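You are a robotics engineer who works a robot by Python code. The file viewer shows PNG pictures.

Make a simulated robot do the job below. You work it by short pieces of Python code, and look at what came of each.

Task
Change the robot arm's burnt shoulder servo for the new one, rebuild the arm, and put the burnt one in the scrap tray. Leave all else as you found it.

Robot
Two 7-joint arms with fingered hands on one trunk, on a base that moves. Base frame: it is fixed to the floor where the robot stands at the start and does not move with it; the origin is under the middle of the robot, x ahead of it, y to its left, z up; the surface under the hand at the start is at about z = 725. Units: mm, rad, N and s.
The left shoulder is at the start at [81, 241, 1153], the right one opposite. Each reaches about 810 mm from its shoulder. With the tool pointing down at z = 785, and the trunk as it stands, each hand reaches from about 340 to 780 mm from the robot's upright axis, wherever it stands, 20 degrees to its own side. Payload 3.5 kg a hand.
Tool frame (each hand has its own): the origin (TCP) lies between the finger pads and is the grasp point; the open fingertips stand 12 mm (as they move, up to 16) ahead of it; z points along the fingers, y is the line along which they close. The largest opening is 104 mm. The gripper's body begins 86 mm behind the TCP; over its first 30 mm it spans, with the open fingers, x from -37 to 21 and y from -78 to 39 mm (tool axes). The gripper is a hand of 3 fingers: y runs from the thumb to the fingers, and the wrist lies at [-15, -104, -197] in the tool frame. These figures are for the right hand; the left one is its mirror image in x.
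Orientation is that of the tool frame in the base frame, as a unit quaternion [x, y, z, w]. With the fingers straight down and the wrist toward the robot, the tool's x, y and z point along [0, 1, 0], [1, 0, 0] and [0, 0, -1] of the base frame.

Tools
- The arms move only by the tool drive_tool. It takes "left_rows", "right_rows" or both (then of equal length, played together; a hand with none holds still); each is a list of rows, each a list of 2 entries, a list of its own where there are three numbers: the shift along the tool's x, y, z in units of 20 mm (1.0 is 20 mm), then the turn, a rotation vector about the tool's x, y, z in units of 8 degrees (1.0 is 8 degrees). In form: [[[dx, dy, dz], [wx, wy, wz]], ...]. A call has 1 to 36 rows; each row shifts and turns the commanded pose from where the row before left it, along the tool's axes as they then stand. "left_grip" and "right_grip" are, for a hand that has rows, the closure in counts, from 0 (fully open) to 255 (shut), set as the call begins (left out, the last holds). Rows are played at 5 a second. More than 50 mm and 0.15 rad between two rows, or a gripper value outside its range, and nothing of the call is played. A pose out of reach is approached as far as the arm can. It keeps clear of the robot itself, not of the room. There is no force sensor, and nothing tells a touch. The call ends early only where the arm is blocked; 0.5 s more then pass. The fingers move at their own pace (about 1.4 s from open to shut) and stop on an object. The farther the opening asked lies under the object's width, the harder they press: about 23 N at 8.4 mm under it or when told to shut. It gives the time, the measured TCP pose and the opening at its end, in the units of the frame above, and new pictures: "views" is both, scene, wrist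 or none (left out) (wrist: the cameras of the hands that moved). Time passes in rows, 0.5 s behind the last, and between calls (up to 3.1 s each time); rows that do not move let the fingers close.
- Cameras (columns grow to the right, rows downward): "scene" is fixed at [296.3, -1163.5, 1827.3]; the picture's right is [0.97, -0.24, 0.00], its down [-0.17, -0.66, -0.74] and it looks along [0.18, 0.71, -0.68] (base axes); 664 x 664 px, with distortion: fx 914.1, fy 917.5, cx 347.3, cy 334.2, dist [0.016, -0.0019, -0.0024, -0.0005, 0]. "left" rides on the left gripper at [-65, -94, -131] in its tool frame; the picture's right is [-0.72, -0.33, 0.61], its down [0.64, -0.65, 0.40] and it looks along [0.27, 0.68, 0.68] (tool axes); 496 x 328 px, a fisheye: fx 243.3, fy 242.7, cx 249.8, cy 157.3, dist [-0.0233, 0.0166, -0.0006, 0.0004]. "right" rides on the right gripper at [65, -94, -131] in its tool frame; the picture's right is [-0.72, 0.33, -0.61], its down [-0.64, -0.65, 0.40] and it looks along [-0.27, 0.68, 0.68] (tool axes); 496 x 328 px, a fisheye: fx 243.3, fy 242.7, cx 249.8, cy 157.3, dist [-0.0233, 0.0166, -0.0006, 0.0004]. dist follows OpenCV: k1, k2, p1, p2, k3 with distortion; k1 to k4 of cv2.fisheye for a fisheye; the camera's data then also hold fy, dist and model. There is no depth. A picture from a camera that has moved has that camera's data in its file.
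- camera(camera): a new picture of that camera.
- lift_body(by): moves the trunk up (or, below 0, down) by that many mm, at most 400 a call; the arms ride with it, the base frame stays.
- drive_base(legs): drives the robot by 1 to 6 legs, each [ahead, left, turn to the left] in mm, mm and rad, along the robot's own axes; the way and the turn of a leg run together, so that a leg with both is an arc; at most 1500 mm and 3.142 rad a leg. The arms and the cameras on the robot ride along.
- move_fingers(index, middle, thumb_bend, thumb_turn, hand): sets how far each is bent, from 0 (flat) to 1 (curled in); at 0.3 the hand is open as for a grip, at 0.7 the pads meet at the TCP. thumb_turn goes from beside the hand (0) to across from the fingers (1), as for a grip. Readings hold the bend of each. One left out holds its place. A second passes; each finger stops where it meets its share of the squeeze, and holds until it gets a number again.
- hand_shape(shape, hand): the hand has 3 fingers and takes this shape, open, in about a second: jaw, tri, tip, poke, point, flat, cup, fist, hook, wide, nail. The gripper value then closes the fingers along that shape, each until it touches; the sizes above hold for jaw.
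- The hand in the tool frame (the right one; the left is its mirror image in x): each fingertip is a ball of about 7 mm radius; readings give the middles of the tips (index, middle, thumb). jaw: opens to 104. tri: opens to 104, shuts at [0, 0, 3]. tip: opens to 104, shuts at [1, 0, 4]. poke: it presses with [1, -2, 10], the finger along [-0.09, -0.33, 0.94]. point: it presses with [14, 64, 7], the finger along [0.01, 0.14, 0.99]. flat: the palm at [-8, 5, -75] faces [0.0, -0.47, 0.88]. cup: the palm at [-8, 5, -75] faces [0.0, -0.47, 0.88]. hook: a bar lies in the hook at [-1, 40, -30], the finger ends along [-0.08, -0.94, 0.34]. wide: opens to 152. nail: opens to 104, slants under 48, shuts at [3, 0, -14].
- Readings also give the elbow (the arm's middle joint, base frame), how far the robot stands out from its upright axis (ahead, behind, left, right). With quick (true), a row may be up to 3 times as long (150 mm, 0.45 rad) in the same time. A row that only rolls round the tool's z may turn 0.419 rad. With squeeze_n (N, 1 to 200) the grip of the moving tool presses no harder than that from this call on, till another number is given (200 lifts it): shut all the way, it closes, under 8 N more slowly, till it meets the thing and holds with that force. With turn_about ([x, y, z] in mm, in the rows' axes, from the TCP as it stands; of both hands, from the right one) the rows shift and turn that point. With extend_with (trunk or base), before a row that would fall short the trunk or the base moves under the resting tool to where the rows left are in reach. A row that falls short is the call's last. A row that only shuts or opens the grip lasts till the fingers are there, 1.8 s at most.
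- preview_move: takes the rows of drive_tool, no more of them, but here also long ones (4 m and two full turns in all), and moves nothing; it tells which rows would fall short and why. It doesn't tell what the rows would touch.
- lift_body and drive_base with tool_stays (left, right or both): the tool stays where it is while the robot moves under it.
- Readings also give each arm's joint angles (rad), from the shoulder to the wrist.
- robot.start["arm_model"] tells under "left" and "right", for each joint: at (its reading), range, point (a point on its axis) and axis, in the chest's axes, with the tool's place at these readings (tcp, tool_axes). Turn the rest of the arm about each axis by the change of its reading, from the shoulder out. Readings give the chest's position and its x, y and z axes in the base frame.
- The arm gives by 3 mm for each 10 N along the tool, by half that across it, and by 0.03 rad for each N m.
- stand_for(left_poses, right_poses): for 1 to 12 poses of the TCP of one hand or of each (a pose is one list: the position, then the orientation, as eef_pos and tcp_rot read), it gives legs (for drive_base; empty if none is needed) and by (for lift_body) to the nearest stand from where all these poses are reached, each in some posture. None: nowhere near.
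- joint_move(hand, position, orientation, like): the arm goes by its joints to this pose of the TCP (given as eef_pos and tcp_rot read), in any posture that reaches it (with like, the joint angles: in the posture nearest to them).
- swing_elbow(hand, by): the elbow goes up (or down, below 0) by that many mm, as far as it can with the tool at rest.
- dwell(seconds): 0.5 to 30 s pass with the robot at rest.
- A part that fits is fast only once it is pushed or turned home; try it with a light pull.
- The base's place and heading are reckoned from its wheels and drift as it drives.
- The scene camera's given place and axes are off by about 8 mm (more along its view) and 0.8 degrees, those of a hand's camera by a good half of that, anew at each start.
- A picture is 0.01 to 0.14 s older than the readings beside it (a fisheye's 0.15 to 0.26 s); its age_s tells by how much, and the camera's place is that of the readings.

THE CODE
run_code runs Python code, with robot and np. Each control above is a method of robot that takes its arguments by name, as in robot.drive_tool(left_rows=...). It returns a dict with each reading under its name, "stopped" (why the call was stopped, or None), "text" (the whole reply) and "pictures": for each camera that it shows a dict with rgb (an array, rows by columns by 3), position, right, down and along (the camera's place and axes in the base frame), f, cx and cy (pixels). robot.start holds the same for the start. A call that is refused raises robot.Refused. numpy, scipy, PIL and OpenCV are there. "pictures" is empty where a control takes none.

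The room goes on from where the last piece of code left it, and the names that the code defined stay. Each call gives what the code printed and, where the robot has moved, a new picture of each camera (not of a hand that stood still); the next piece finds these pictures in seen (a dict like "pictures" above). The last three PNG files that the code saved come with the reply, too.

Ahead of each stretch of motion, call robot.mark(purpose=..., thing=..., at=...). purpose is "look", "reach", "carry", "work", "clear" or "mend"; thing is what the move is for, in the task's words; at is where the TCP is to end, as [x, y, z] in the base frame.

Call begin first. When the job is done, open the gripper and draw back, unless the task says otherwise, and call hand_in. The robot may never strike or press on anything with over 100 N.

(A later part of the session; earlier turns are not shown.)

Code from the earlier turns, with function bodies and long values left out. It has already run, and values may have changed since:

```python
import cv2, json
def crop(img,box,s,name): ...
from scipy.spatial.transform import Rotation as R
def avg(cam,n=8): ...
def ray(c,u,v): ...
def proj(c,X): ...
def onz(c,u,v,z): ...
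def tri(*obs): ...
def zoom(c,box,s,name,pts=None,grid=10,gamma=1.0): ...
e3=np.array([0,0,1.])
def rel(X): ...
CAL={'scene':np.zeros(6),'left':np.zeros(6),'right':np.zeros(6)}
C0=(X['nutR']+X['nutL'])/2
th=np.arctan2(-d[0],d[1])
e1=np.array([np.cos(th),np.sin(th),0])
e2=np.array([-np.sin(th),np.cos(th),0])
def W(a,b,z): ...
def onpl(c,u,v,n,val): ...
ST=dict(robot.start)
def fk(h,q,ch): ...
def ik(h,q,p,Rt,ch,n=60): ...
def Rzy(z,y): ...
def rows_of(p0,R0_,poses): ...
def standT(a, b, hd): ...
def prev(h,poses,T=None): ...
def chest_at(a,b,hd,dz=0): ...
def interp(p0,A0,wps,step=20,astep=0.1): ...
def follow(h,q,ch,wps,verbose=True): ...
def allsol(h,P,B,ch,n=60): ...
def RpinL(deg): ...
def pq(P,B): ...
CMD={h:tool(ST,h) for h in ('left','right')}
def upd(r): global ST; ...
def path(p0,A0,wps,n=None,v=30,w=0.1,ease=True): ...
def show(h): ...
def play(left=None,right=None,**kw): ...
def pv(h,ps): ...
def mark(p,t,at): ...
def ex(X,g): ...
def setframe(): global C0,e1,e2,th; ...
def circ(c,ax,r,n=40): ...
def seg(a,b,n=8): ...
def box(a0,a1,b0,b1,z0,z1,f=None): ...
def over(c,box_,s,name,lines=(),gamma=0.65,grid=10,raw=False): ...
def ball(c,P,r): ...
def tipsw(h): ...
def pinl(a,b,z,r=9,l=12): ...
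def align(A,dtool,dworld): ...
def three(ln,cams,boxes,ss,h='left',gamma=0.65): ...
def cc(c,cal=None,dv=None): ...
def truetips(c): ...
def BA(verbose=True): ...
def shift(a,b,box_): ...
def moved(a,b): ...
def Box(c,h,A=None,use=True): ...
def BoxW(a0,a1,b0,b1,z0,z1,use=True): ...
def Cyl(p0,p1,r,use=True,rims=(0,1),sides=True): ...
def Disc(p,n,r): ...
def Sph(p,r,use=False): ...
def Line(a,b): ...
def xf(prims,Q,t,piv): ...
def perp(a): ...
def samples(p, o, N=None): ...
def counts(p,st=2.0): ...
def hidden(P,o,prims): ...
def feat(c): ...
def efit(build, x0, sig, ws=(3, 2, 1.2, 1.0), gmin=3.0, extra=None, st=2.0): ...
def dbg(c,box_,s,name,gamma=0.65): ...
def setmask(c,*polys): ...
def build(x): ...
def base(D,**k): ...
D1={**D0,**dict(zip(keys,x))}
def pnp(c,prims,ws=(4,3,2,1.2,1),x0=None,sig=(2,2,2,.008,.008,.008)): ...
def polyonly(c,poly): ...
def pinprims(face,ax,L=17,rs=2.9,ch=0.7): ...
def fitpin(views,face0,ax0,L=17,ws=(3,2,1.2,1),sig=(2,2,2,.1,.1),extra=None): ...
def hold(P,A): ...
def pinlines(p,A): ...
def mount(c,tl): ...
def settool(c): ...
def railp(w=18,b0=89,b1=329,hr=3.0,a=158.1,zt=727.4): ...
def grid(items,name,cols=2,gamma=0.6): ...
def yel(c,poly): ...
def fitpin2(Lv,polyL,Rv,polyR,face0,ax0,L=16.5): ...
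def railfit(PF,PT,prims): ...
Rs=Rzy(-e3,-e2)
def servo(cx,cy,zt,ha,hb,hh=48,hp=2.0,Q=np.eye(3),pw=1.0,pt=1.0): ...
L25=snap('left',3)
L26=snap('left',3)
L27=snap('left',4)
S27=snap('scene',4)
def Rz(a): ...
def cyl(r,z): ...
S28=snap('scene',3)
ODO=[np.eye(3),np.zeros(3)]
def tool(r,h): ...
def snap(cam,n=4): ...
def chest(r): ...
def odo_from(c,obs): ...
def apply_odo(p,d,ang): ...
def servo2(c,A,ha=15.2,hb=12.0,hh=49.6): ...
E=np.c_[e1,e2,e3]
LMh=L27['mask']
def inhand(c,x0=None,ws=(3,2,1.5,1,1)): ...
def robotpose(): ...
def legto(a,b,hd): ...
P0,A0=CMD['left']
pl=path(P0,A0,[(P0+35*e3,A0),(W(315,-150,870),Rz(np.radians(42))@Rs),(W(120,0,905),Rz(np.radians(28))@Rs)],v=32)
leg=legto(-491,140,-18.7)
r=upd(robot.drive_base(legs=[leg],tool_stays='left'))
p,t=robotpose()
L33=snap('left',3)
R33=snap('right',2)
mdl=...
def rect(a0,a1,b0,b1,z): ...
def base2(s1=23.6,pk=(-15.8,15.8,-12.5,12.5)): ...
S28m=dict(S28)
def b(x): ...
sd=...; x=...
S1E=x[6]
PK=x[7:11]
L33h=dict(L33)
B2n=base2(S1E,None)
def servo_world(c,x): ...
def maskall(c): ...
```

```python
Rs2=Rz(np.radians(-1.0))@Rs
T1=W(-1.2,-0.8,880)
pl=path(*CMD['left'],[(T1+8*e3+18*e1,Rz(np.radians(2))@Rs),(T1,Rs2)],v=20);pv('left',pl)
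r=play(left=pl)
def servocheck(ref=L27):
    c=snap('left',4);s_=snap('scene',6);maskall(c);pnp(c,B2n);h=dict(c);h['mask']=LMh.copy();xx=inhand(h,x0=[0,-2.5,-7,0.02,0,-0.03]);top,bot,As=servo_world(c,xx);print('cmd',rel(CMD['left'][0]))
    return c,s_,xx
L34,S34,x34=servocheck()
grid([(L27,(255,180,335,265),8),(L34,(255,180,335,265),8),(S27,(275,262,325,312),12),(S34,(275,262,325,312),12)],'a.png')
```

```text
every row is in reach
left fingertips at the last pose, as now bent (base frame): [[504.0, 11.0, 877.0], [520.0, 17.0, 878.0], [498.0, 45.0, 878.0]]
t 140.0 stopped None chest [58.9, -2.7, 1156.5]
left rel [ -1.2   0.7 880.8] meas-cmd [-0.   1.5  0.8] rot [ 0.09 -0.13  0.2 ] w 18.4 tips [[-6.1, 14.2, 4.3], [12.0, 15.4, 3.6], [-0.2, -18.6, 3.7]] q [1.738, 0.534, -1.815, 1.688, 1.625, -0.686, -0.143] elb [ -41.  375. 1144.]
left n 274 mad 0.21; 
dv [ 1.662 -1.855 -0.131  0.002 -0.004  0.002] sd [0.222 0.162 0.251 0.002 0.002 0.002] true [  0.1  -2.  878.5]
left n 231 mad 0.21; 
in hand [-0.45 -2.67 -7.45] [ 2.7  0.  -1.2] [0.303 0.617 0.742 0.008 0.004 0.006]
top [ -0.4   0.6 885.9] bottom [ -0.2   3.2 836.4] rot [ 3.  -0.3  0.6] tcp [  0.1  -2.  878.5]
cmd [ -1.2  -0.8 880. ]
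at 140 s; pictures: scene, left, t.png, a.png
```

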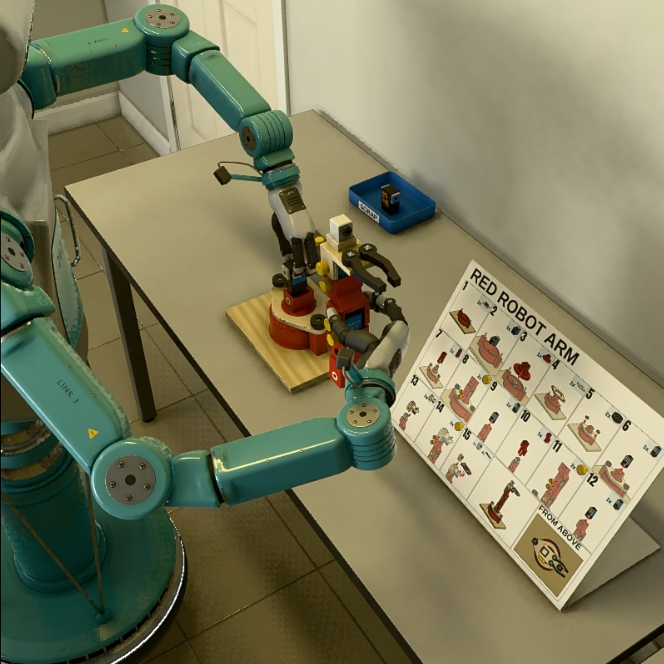

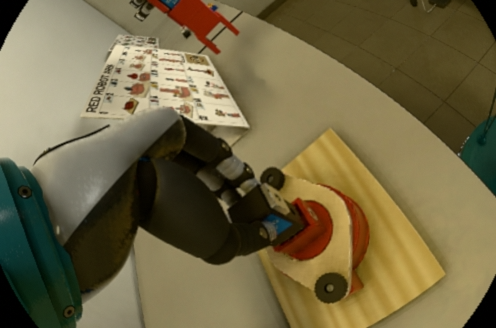

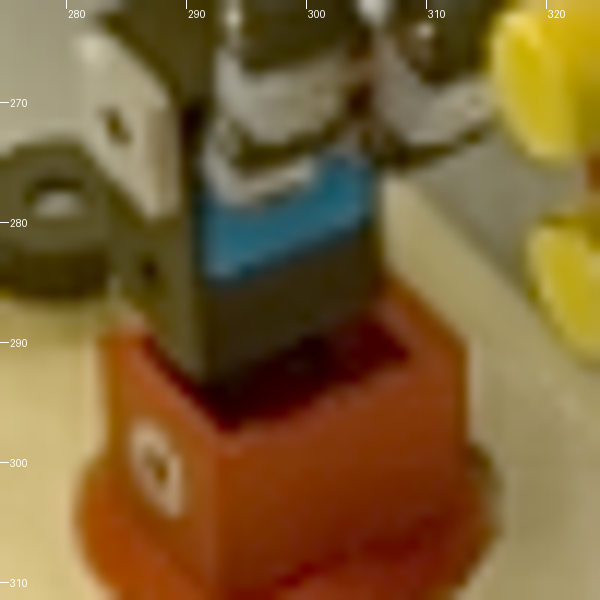

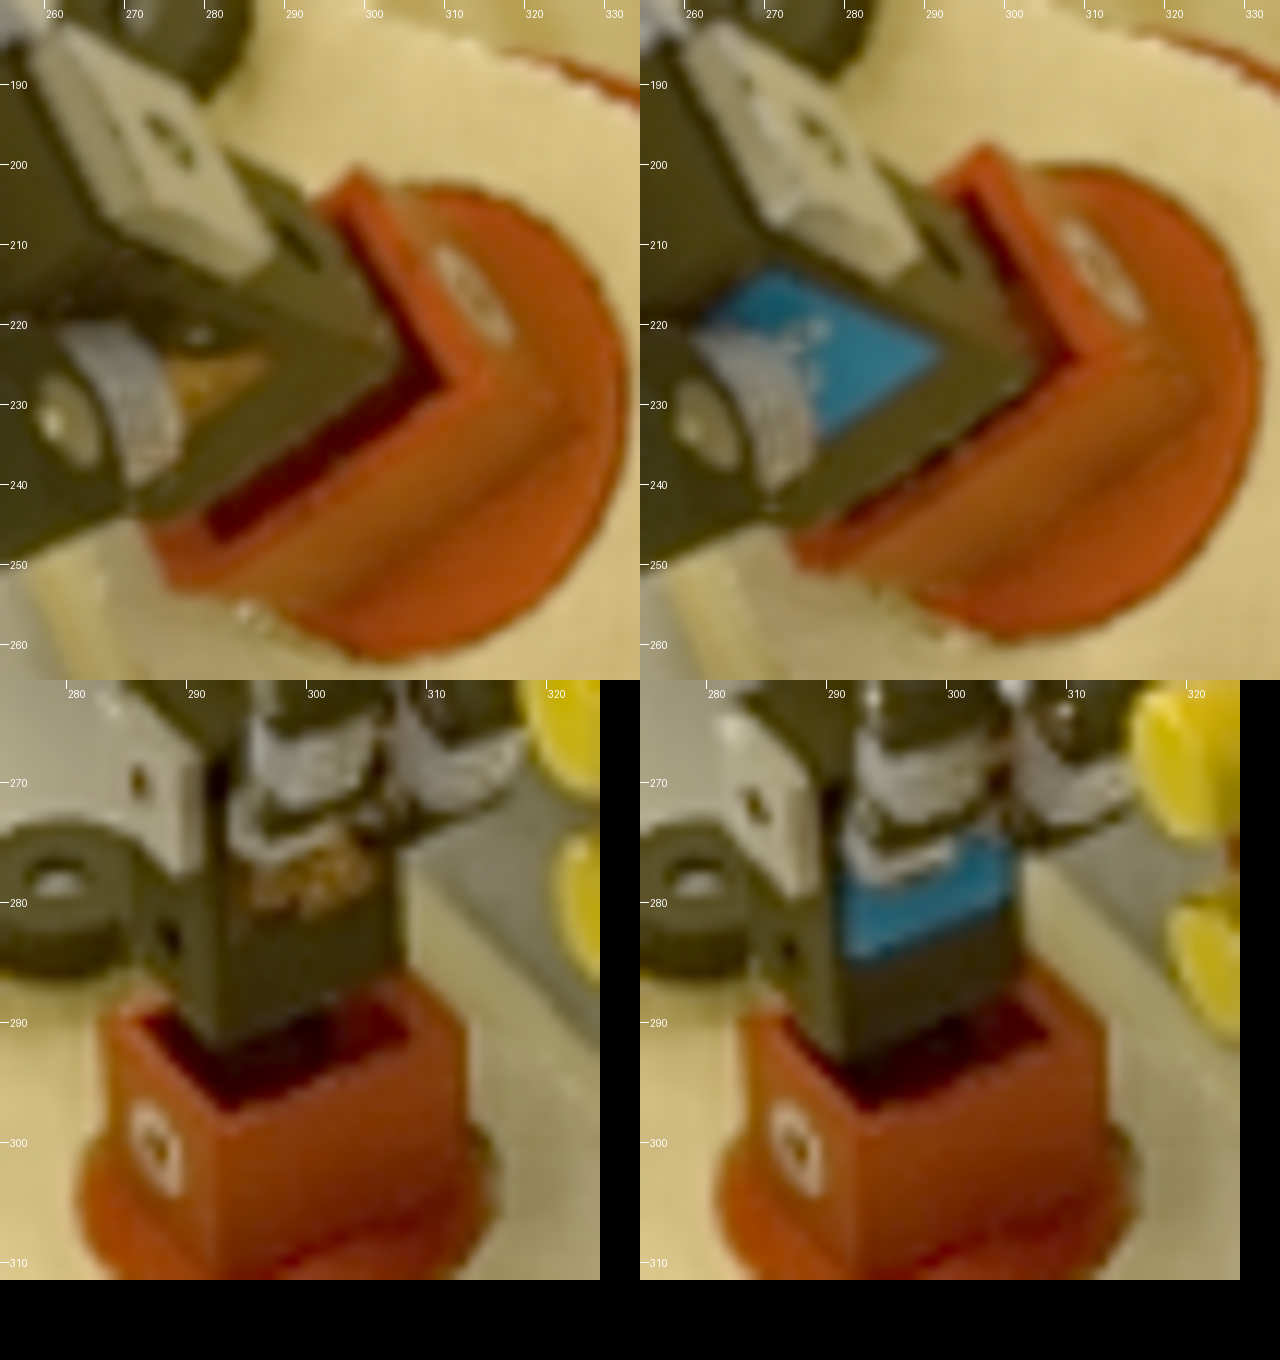

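```python
def Jac(k,P): return np.array([(proj(k,P+0.5*e)[0]-proj(k,P-0.5*e)[0]) for e in (e1,e2,e3)]).T
JL=Jac(cc(L34),W(-15,12,830));JS=Jac(cc(S34),W(-15,-12,836))
A_=np.vstack([JL/0.4,JS/0.3]);b_=np.r_[np.array([0.7,3.2])/0.4,np.array([-1.6,1.7])/0.3]
d=np.linalg.lstsq(A_,b_,rcond=None)[0];print(d,A_@d-b_)
# joint edge fit of the servo in the world from both cameras
MS=(Rz(-0.007),-0.19*e1+0.26*e2)
def toscene(pr): return xf(pr,MS[0],MS[1],C0)
def jointservo(Lc,Sc,top0,maskS,cut=None):
    h=dict(Lc);h['mask']=LMh.copy();Sx=dict(Sc);setmask(Sx,*maskS);k=cc(Lc)
    occ=[BoxW(-D1['sa'],S1E,-D1['sb'],D1['sb'],D1['sz0'],D1['sz'],use=False)]
    def pose(x): return top0+E@x[:3],R.from_rotvec(E@x[3:6]).as_matrix()@E
    def b(x):
        pr=servo2(*pose(x),ha=15.5,hb=12.2)+occ;return [(h,k,pr),(Sx,cc(Sx),toscene(pr))]
    x,sd=efit(b,np.zeros(6),[2,2,2,.04,.04,.04],ws=(2.5,2,1.5,1,1),st=1.0);top,As=pose(x)
    print('top',rel(top),'bottom',rel(top-As[:,2]*49.6),'rot',np.degrees(x[3:]).round(1),sd.round(3));return h,Sx,top,As
h,Sx,*_=jointservo(L27,S27,W(-0.5,0,889),[[(293,240),(340,240),(340,272),(306,275),(293,277)],[(283,240),(293,240),(293,259),(283,261)]])
h,Sx,*_=jointservo(L34,S34,W(-1.5,2,885),[[(291,240),(340,240),(340,274),(304,277),(291,279)],[(281,240),(291,240),(291,261),(281,263)]])
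dbg(h,(215,170,320,255),11,'a.png');dbg(Sx,(275,255,320,305),20,'b.png')
```

```text
[ 0.605  1.738 -3.434] [ 3.45  -1.124  4.885 -2.731]
left n 217 mad 0.28; scene n 193 mad 0.31; 
top [ -0.6   0.4 890.3] bottom [ -1.8   1.3 840.7] rot [1.1 1.5 2.2] [0.093 0.196 0.189 0.005 0.003 0.005]
left n 207 mad 0.30; scene n 177 mad 0.31; 
top [ -0.3   0.9 885.4] bottom [ -3.5   2.8 835.9] rot [2.2 3.7 1.1] [0.099 0.232 0.222 0.006 0.003 0.006]
at 140 s; pictures: a.png, b.png
```

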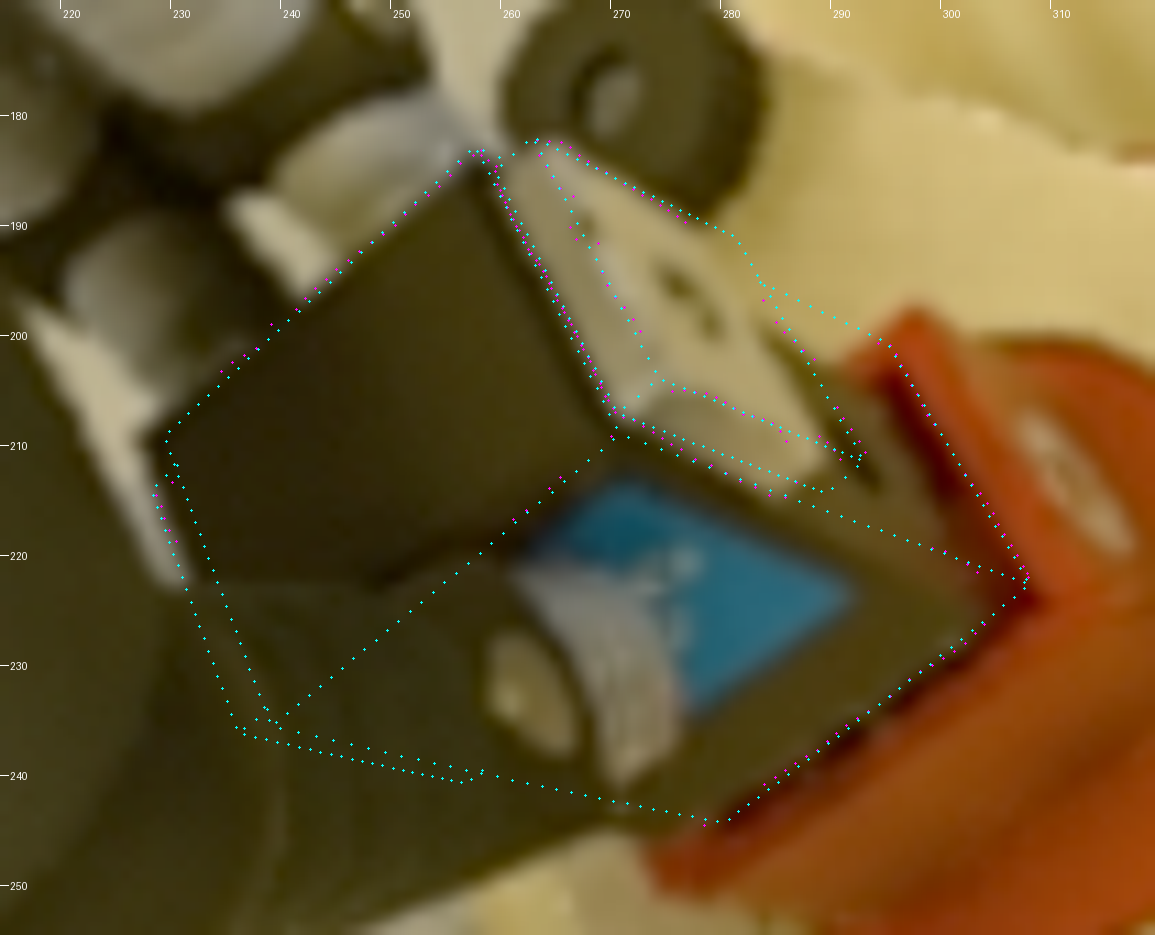

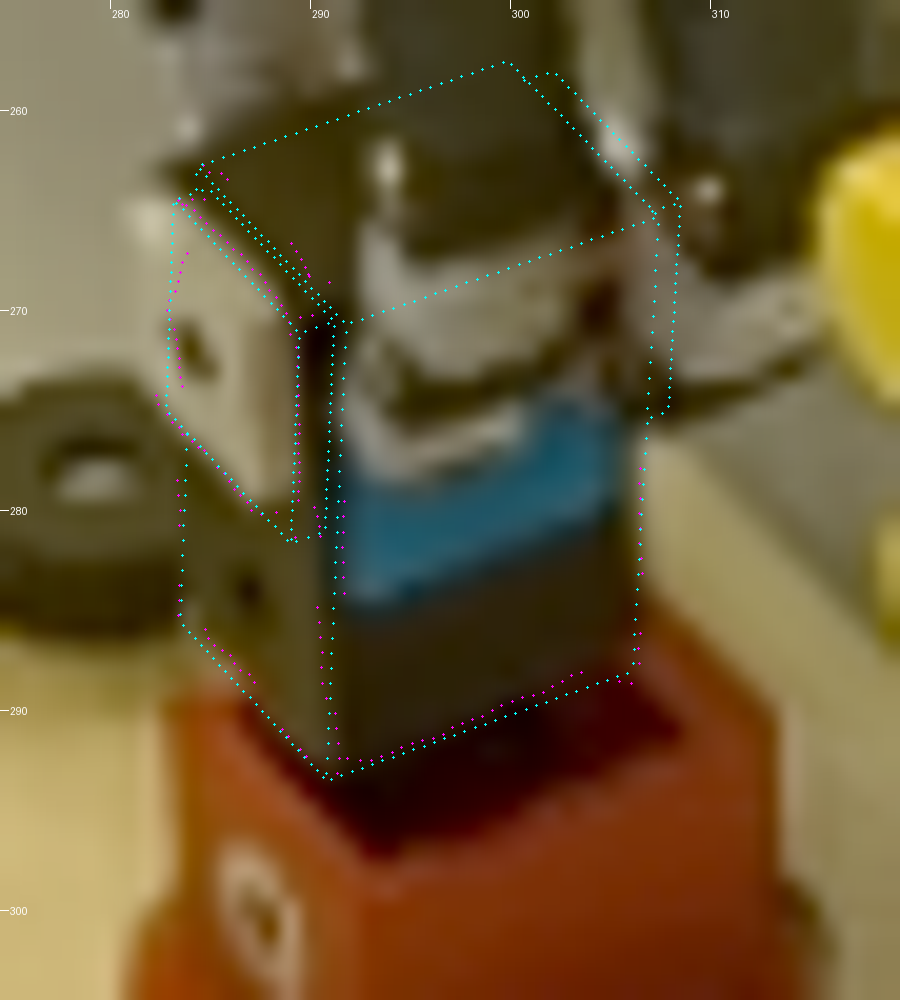

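```python
a=snap('left',2);print(a['age_s'],shift(L34,a,(310,190,380,310)))
r=upd(robot.dwell(seconds=0.5));print(r['t']);show('left')
a=snap('left',4);s_=snap('scene',4);print(a['age_s'],shift(L34,a,(310,190,380,310)),shift(S34,s_,(280,262,306,290)))
```

```text
0.231 (array([0., 0.], dtype=float32), 1.0)
140.5
left rel [ -1.    0.9 880.7] meas-cmd [0.2 1.7 0.7] rot [ 0.09 -0.13  0.31] w 18.4 tips [[-6.1, 14.2, 4.3], [12.0, 15.4, 3.6], [-0.2, -18.6, 3.7]] q [1.737, 0.534, -1.815, 1.686, 1.627, -0.686, -0.143] elb [ -41.  375. 1144.]
0.241 (array([-2.94,  1.09], dtype=float32), 0.991) (array([ 0.13, -0.04], dtype=float32), 0.977)
at 141 s; pictures: scene
```

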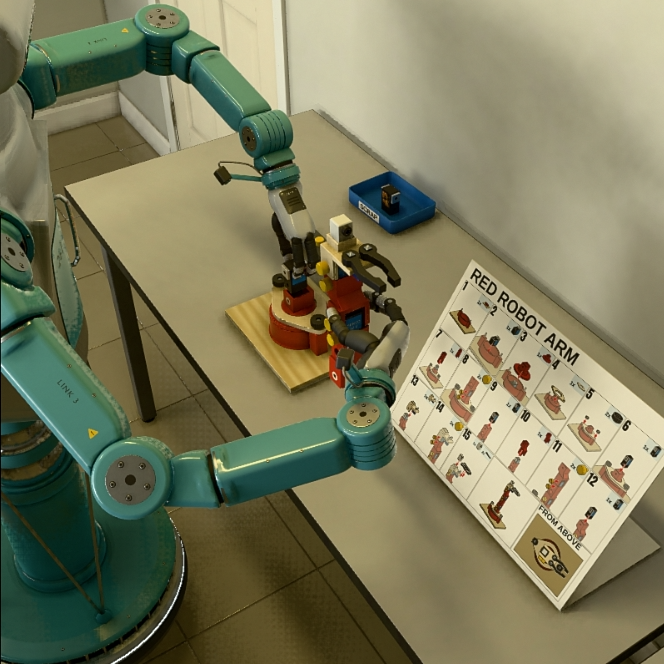

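```python
CAL['left'][:3]+=3.3*np.array([0.02,0.2,0.98])
L34,S34=a,s_
maskall(L25);pnp(L25,B2n)
maskall(L34);pnp(L34,B2n);h=dict(L34);h['mask']=LMh.copy();xx=inhand(h,x0=[0.7,-0.7,-4.5,0.02,0,-0.03]);top,bot,As=servo_world(L34,xx);print(rel(CMD['left'][0]))
MSK=lambda du,dv_:[np.array([(291,240),(340,240),(340,274),(304,277),(291,279)])+[du,dv_],np.array([(281,240),(291,240),(291,261),(281,263)])+[du,dv_]]
h,Sx,top,As=jointservo(L34,S34,top,MSK(0,0))
dbg(h,(215,170,320,255),11,'a.png');dbg(Sx,(275,255,320,305),20,'b.png')
```

```text
left n 233 mad 0.19; 
dv [ 0.604 -0.481 -0.206  0.003 -0.002  0.004] sd [0.17  0.114 0.229 0.002 0.002 0.001] true [ -1.7  -2.3 847.2]
left n 272 mad 0.21; 
dv [-2.765 -1.256  1.316  0.002 -0.003  0.001] sd [0.227 0.164 0.244 0.002 0.002 0.002] true [ -3.6   0.1 879.8]
left n 214 mad 0.25; 
in hand [-0.08 -1.94 -6.57] [ 4.2 -1.  -0.8] [0.334 0.706 0.819 0.01  0.004 0.006]
top [ -3.7   2.1 886.4] bottom [ -4.5   5.9 836.9] rot [4.4 0.8 0.2] tcp [ -3.6   0.1 879.8]
[ -1.2  -0.8 880. ]
left n 217 mad 0.21; scene n 231 mad 0.29; 
top [ -3.2   2.9 886.6] bottom [ -2.4   3.9 837. ] rot [ 1.1 -0.9  1.3] [0.087 0.177 0.18  0.005 0.003 0.005]
at 141 s; pictures: a.png, b.png
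```

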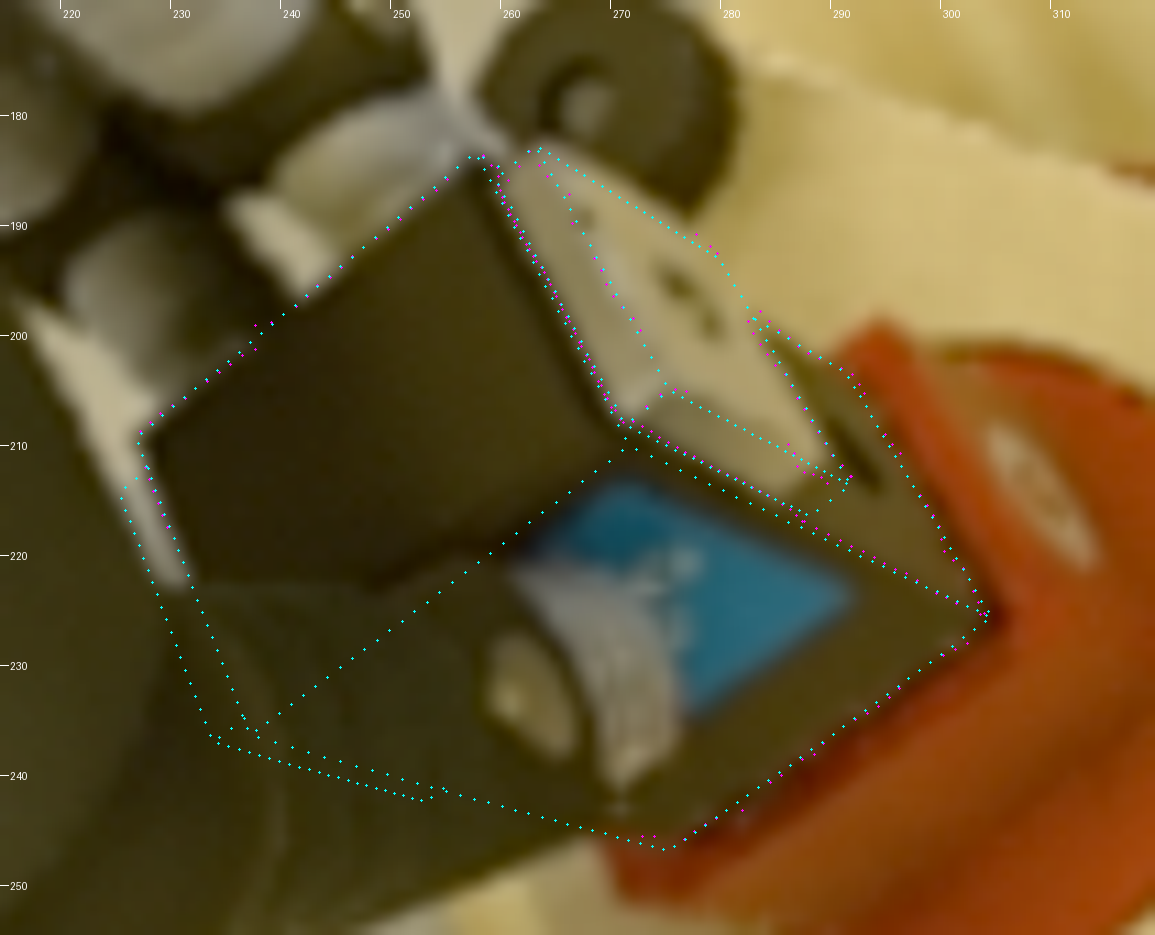

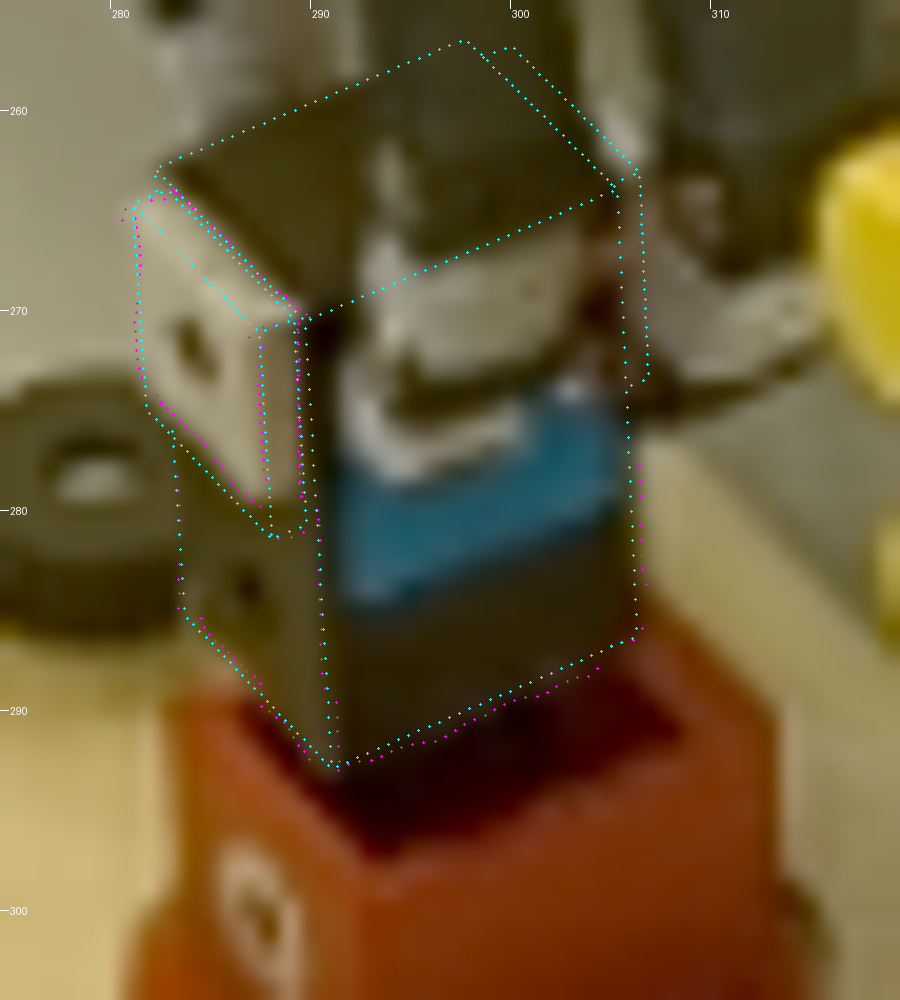

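```python
import inspect
show('left'); show('right')
print(rel(CMD['left'][0]), rel(CMD['right'][0]))
```

```text
left rel [ -1.    0.9 880.7] meas-cmd [0.2 1.7 0.7] rot [ 0.09 -0.13  0.31] w 18.4 tips [[-6.1, 14.2, 4.3], [12.0, 15.4, 3.6], [-0.2, -18.6, 3.7]] q [1.737, 0.534, -1.815, 1.686, 1.627, -0.686, -0.143] elb [ -41.  375. 1144.]
right rel [ -62.1 -265.9 1011.3] meas-cmd [-0.2  1.8 -2.2] rot [ 0.05 -0.02 -0.06] w 38.4 tips [[5.7, 26.9, 3.2], [-11.0, 28.0, 3.8], [0.3, -31.0, 2.9]] q [0.726, 0.761, -0.295, 1.281, 2.314, -1.25, 0.168] elb [-426. -354.  976.]
[ -1.2  -0.8 880. ] [ -61.8 -267.7 1013.5]
at 141 s; pictures: none, as the robot has not moved
```

```python
Rs3=Rz(-1)@Rs2 if False else None
```

```text
at 141 s; pictures: none, as the robot has not moved
```

```python
Rs3=Rz(np.radians(-1))@Rs2
tg=W(0.8,-3.9,873.5)
mark('carry','new servo',W(0.8,-3.9,846.5))
ps=path(*CMD['left'],[(tg,Rs3)],n=3)
r=play(left=ps+[ps[-1]]*2)
L35=snap('left',3);S35=snap('scene',3)
print(proj(cc(S35),np.array([tool(ST,'left')[0]])), proj(cc(S34),np.array([L34['tool'][0]])))
grid([(L35,(170,110,350,290),4),(S35,(270,220,360,310),8)],'/tmp/a.png')
```

```text
t 141.6 stopped None chest [58.9, -2.7, 1156.5]
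left rel [  0.8  -3.2 874.8] meas-cmd [0.  0.7 1.3] rot [ 0.11 -0.02  0.26] w 18.4 tips [[-6.1, 14.2, 4.3], [12.0, 15.4, 3.6], [-0.2, -18.6, 3.7]] q [1.717, 0.52, -1.808, 1.655, 1.648, -0.689, -0.192] elb [ -41.  370. 1140.]
[[298.086 270.073]] [[296.186 267.543]]
at 142 s; pictures: scene, left, t.png, a.png
```

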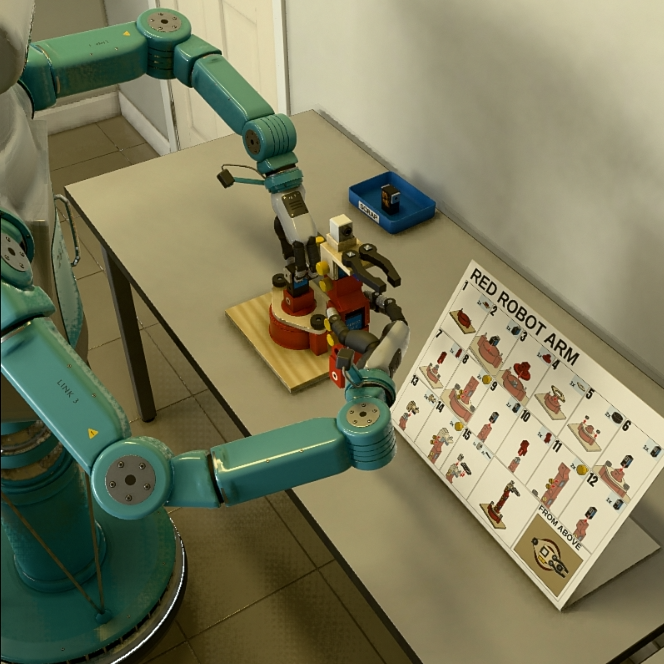

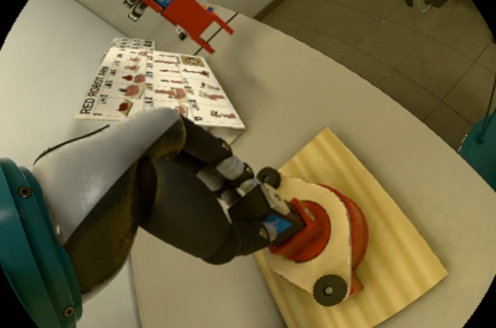

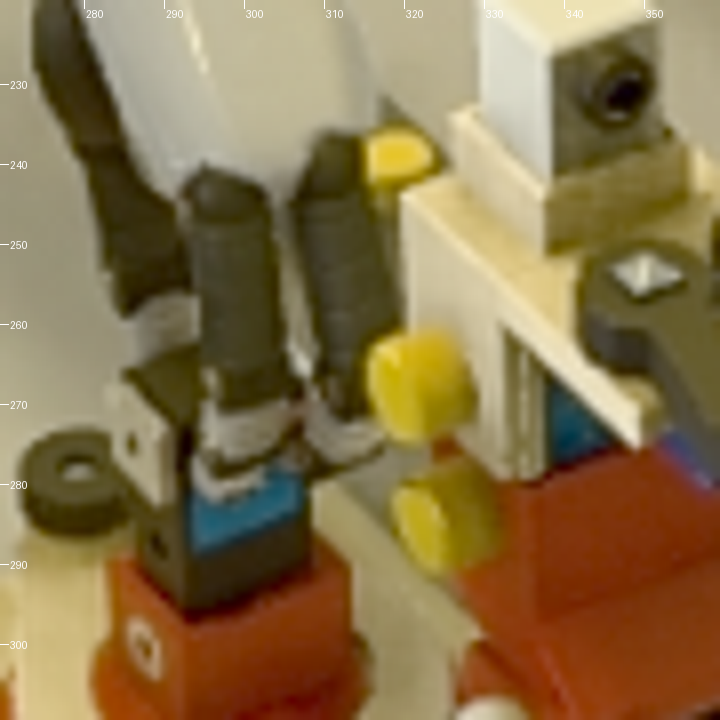

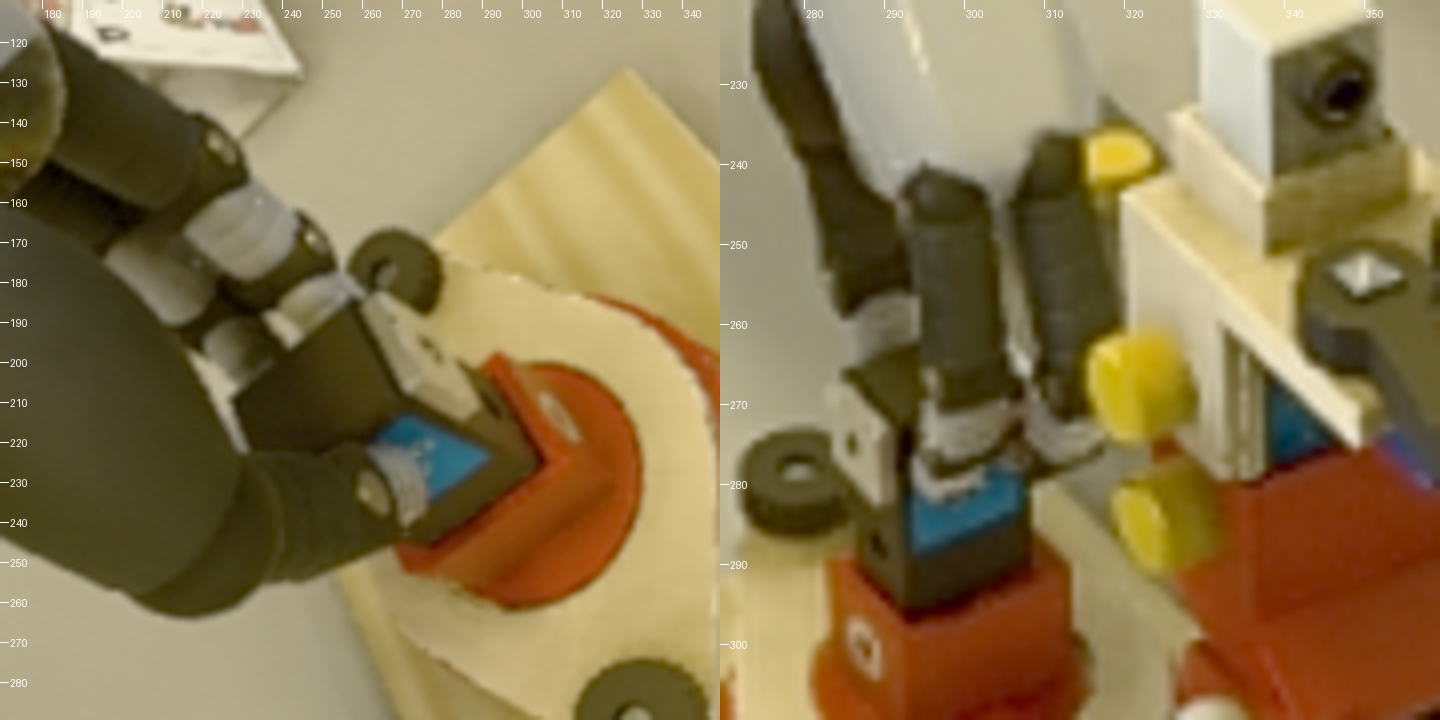

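```python
h=dict(L35);maskall(h)
try:
    pnp(h,B2n)
except Exception as e: print('err',e)
print(rel(cc(h)['true'][0]))
h2,Sx,top,As=jointservo(h,S35,W(-1,-0.2,880),MSK(2,2.5))
pr=servo2(top,As,ha=15.5,hb=12.2)
```

```text
left n 281 mad 0.25; 
dv [-1.835 -0.969  0.593  0.002 -0.001  0.003] sd [0.212 0.154 0.247 0.002 0.002 0.002] true [ -1.5  -2.6 873.5]
[ -1.5  -2.6 873.5]
left n 169 mad 0.28; scene n 212 mad 0.19; 
top [ -0.7  -0.1 878.8] bottom [ -2.   -3.9 829.4] rot [-4.3  1.4 -1.7] [0.083 0.176 0.163 0.009 0.003 0.005]
at 142 s; pictures: none, as the robot has not moved
```

```python
def lines_of(top,As,ha=15.5,hb=12.2):
    f=lambda a,b,z: top+As@np.array([a,b,z])
    return box(-ha,ha,-hb,hb,-49.6,0,f)
# predicted from previous fit + hand motion
p34,A34=cc(L34)['true'];p35,A35=cc(h)['true']
print(rel(p34),rel(p35))
top34=W(-3.2,2.9,886.6);As34=R.from_rotvec(E@np.radians([1.1,-0.9,1.3])).as_matrix()@E
Q=A35@A34.T;topP=p35+Q@(top34-p34);AsP=Q@As34
print('pred',rel(topP),rel(topP-AsP[:,2]*49.6),np.degrees(E.T@R.from_matrix(AsP@E.T).as_rotvec()))
pk=[(x,(255,255,0)) for x in box(-16.37,15.63,-12.6,13.4,828,828)]
grid([(h,(220,170,330,280),7,lines_of(top,As)+pk),(h,(220,170,330,280),7,lines_of(topP,AsP)+pk),(h,(220,170,330,280),7,[]),(L34,(220,170,330,280),7,lines_of(top34,As34)+pk)],'/tmp/a.png')
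```

```text
[ -3.6   0.1 879.8] [ -1.5  -2.6 873.5]
pred [ -1.    0.1 880.3] [ -0.3   1.1 830.8] [ 1.148 -0.841  0.265]
at 142 s; pictures: t.png, a.png
```

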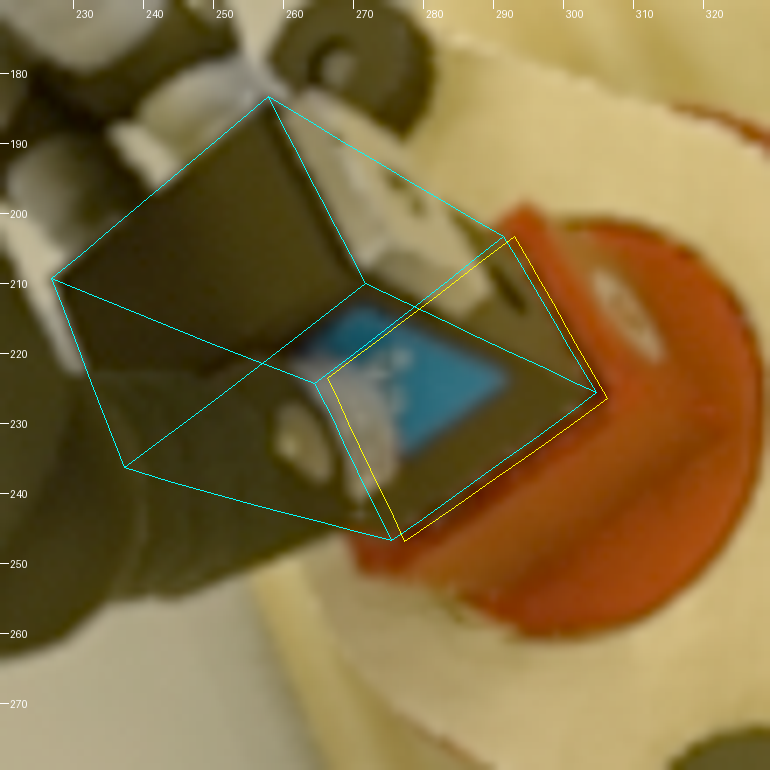

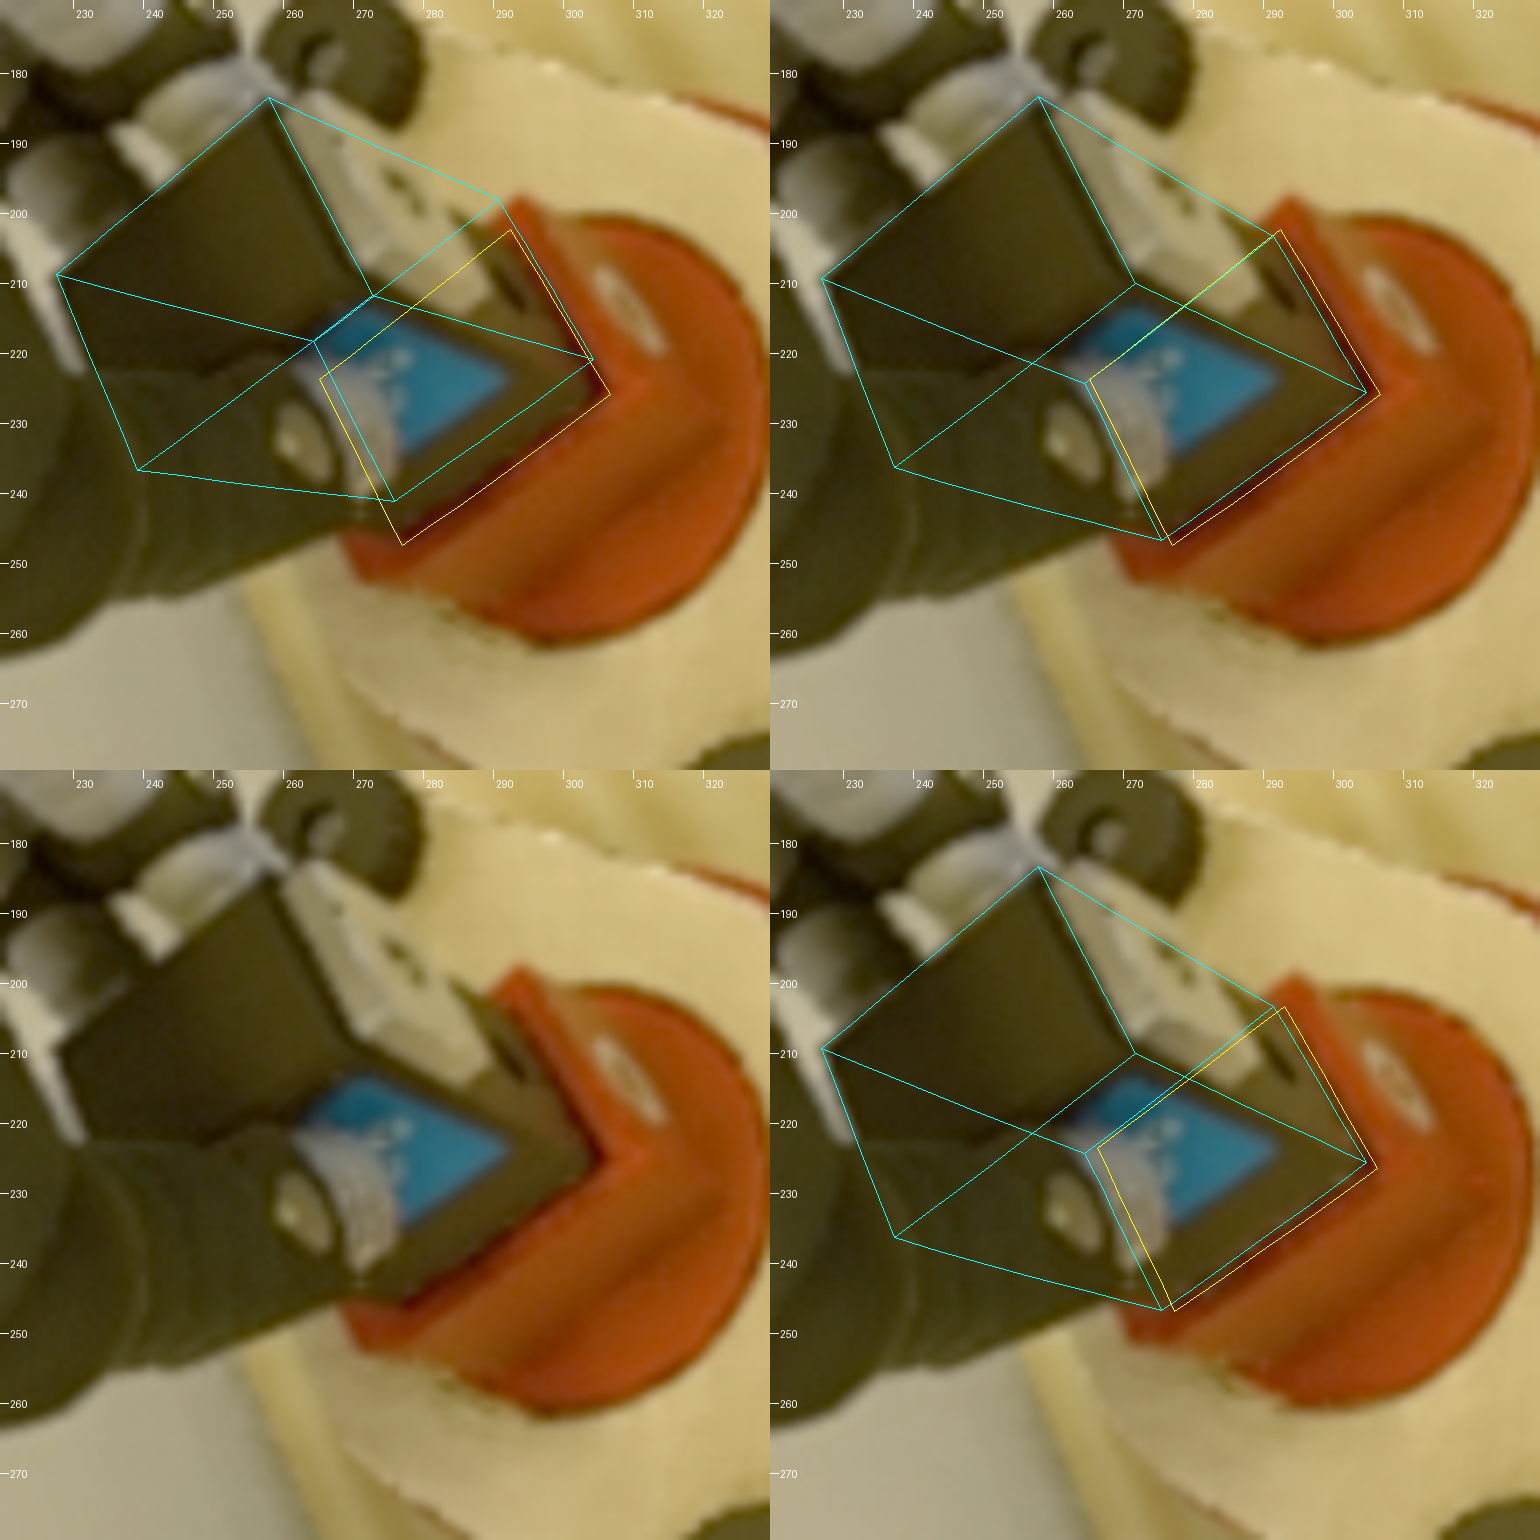

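```python
ps=path(*CMD['left'],[(W(0.8,-4.4,866),Rs3)],n=5)
r=play(left=ps+[ps[-1]]*1)
L36=snap('left',3);S36=snap('scene',3)
h6=dict(L36);maskall(h6);pnp(h6,B2n)
p36,A36=cc(h6)['true'];Q=A36@A34.T;topP=p36+Q@(top34-p34);AsP=Q@As34
print('pred',rel(topP),rel(topP-AsP[:,2]*49.6),np.degrees(E.T@R.from_matrix(AsP@E.T).as_rotvec()))
grid([(h6,(220,170,330,280),7,lines_of(topP,AsP)+pk),(h6,(220,170,330,280),7,[]),(S36,(270,240,350,320),9,[]),(S35,(270,240,350,320),9,[])],'/tmp/a.png')
```

```text
t 143.1 stopped None chest [58.9, -2.7, 1156.5]
left rel [  1.7  -3.3 867.1] meas-cmd [0.9 1.1 1.1] rot [ 0.11 -0.02  0.37] w 18.9 tips [[-6.1, 14.2, 4.3], [12.0, 15.4, 3.6], [-0.2, -18.6, 3.7]] q [1.703, 0.515, -1.81, 1.642, 1.639, -0.681, -0.197] elb [ -38.  371. 1137.]
left n 278 mad 0.20; 
dv [-3.465 -1.001  0.081  0.004 -0.003  0.003] sd [0.188 0.133 0.233 0.002 0.002 0.002] true [ -1.   -3.4 866.8]
pred [ -0.5  -0.6 873.6] [  0.3   0.4 824. ] [ 1.131 -0.953  0.329]
at 143 s; pictures: scene, left, t.png, a.png
```

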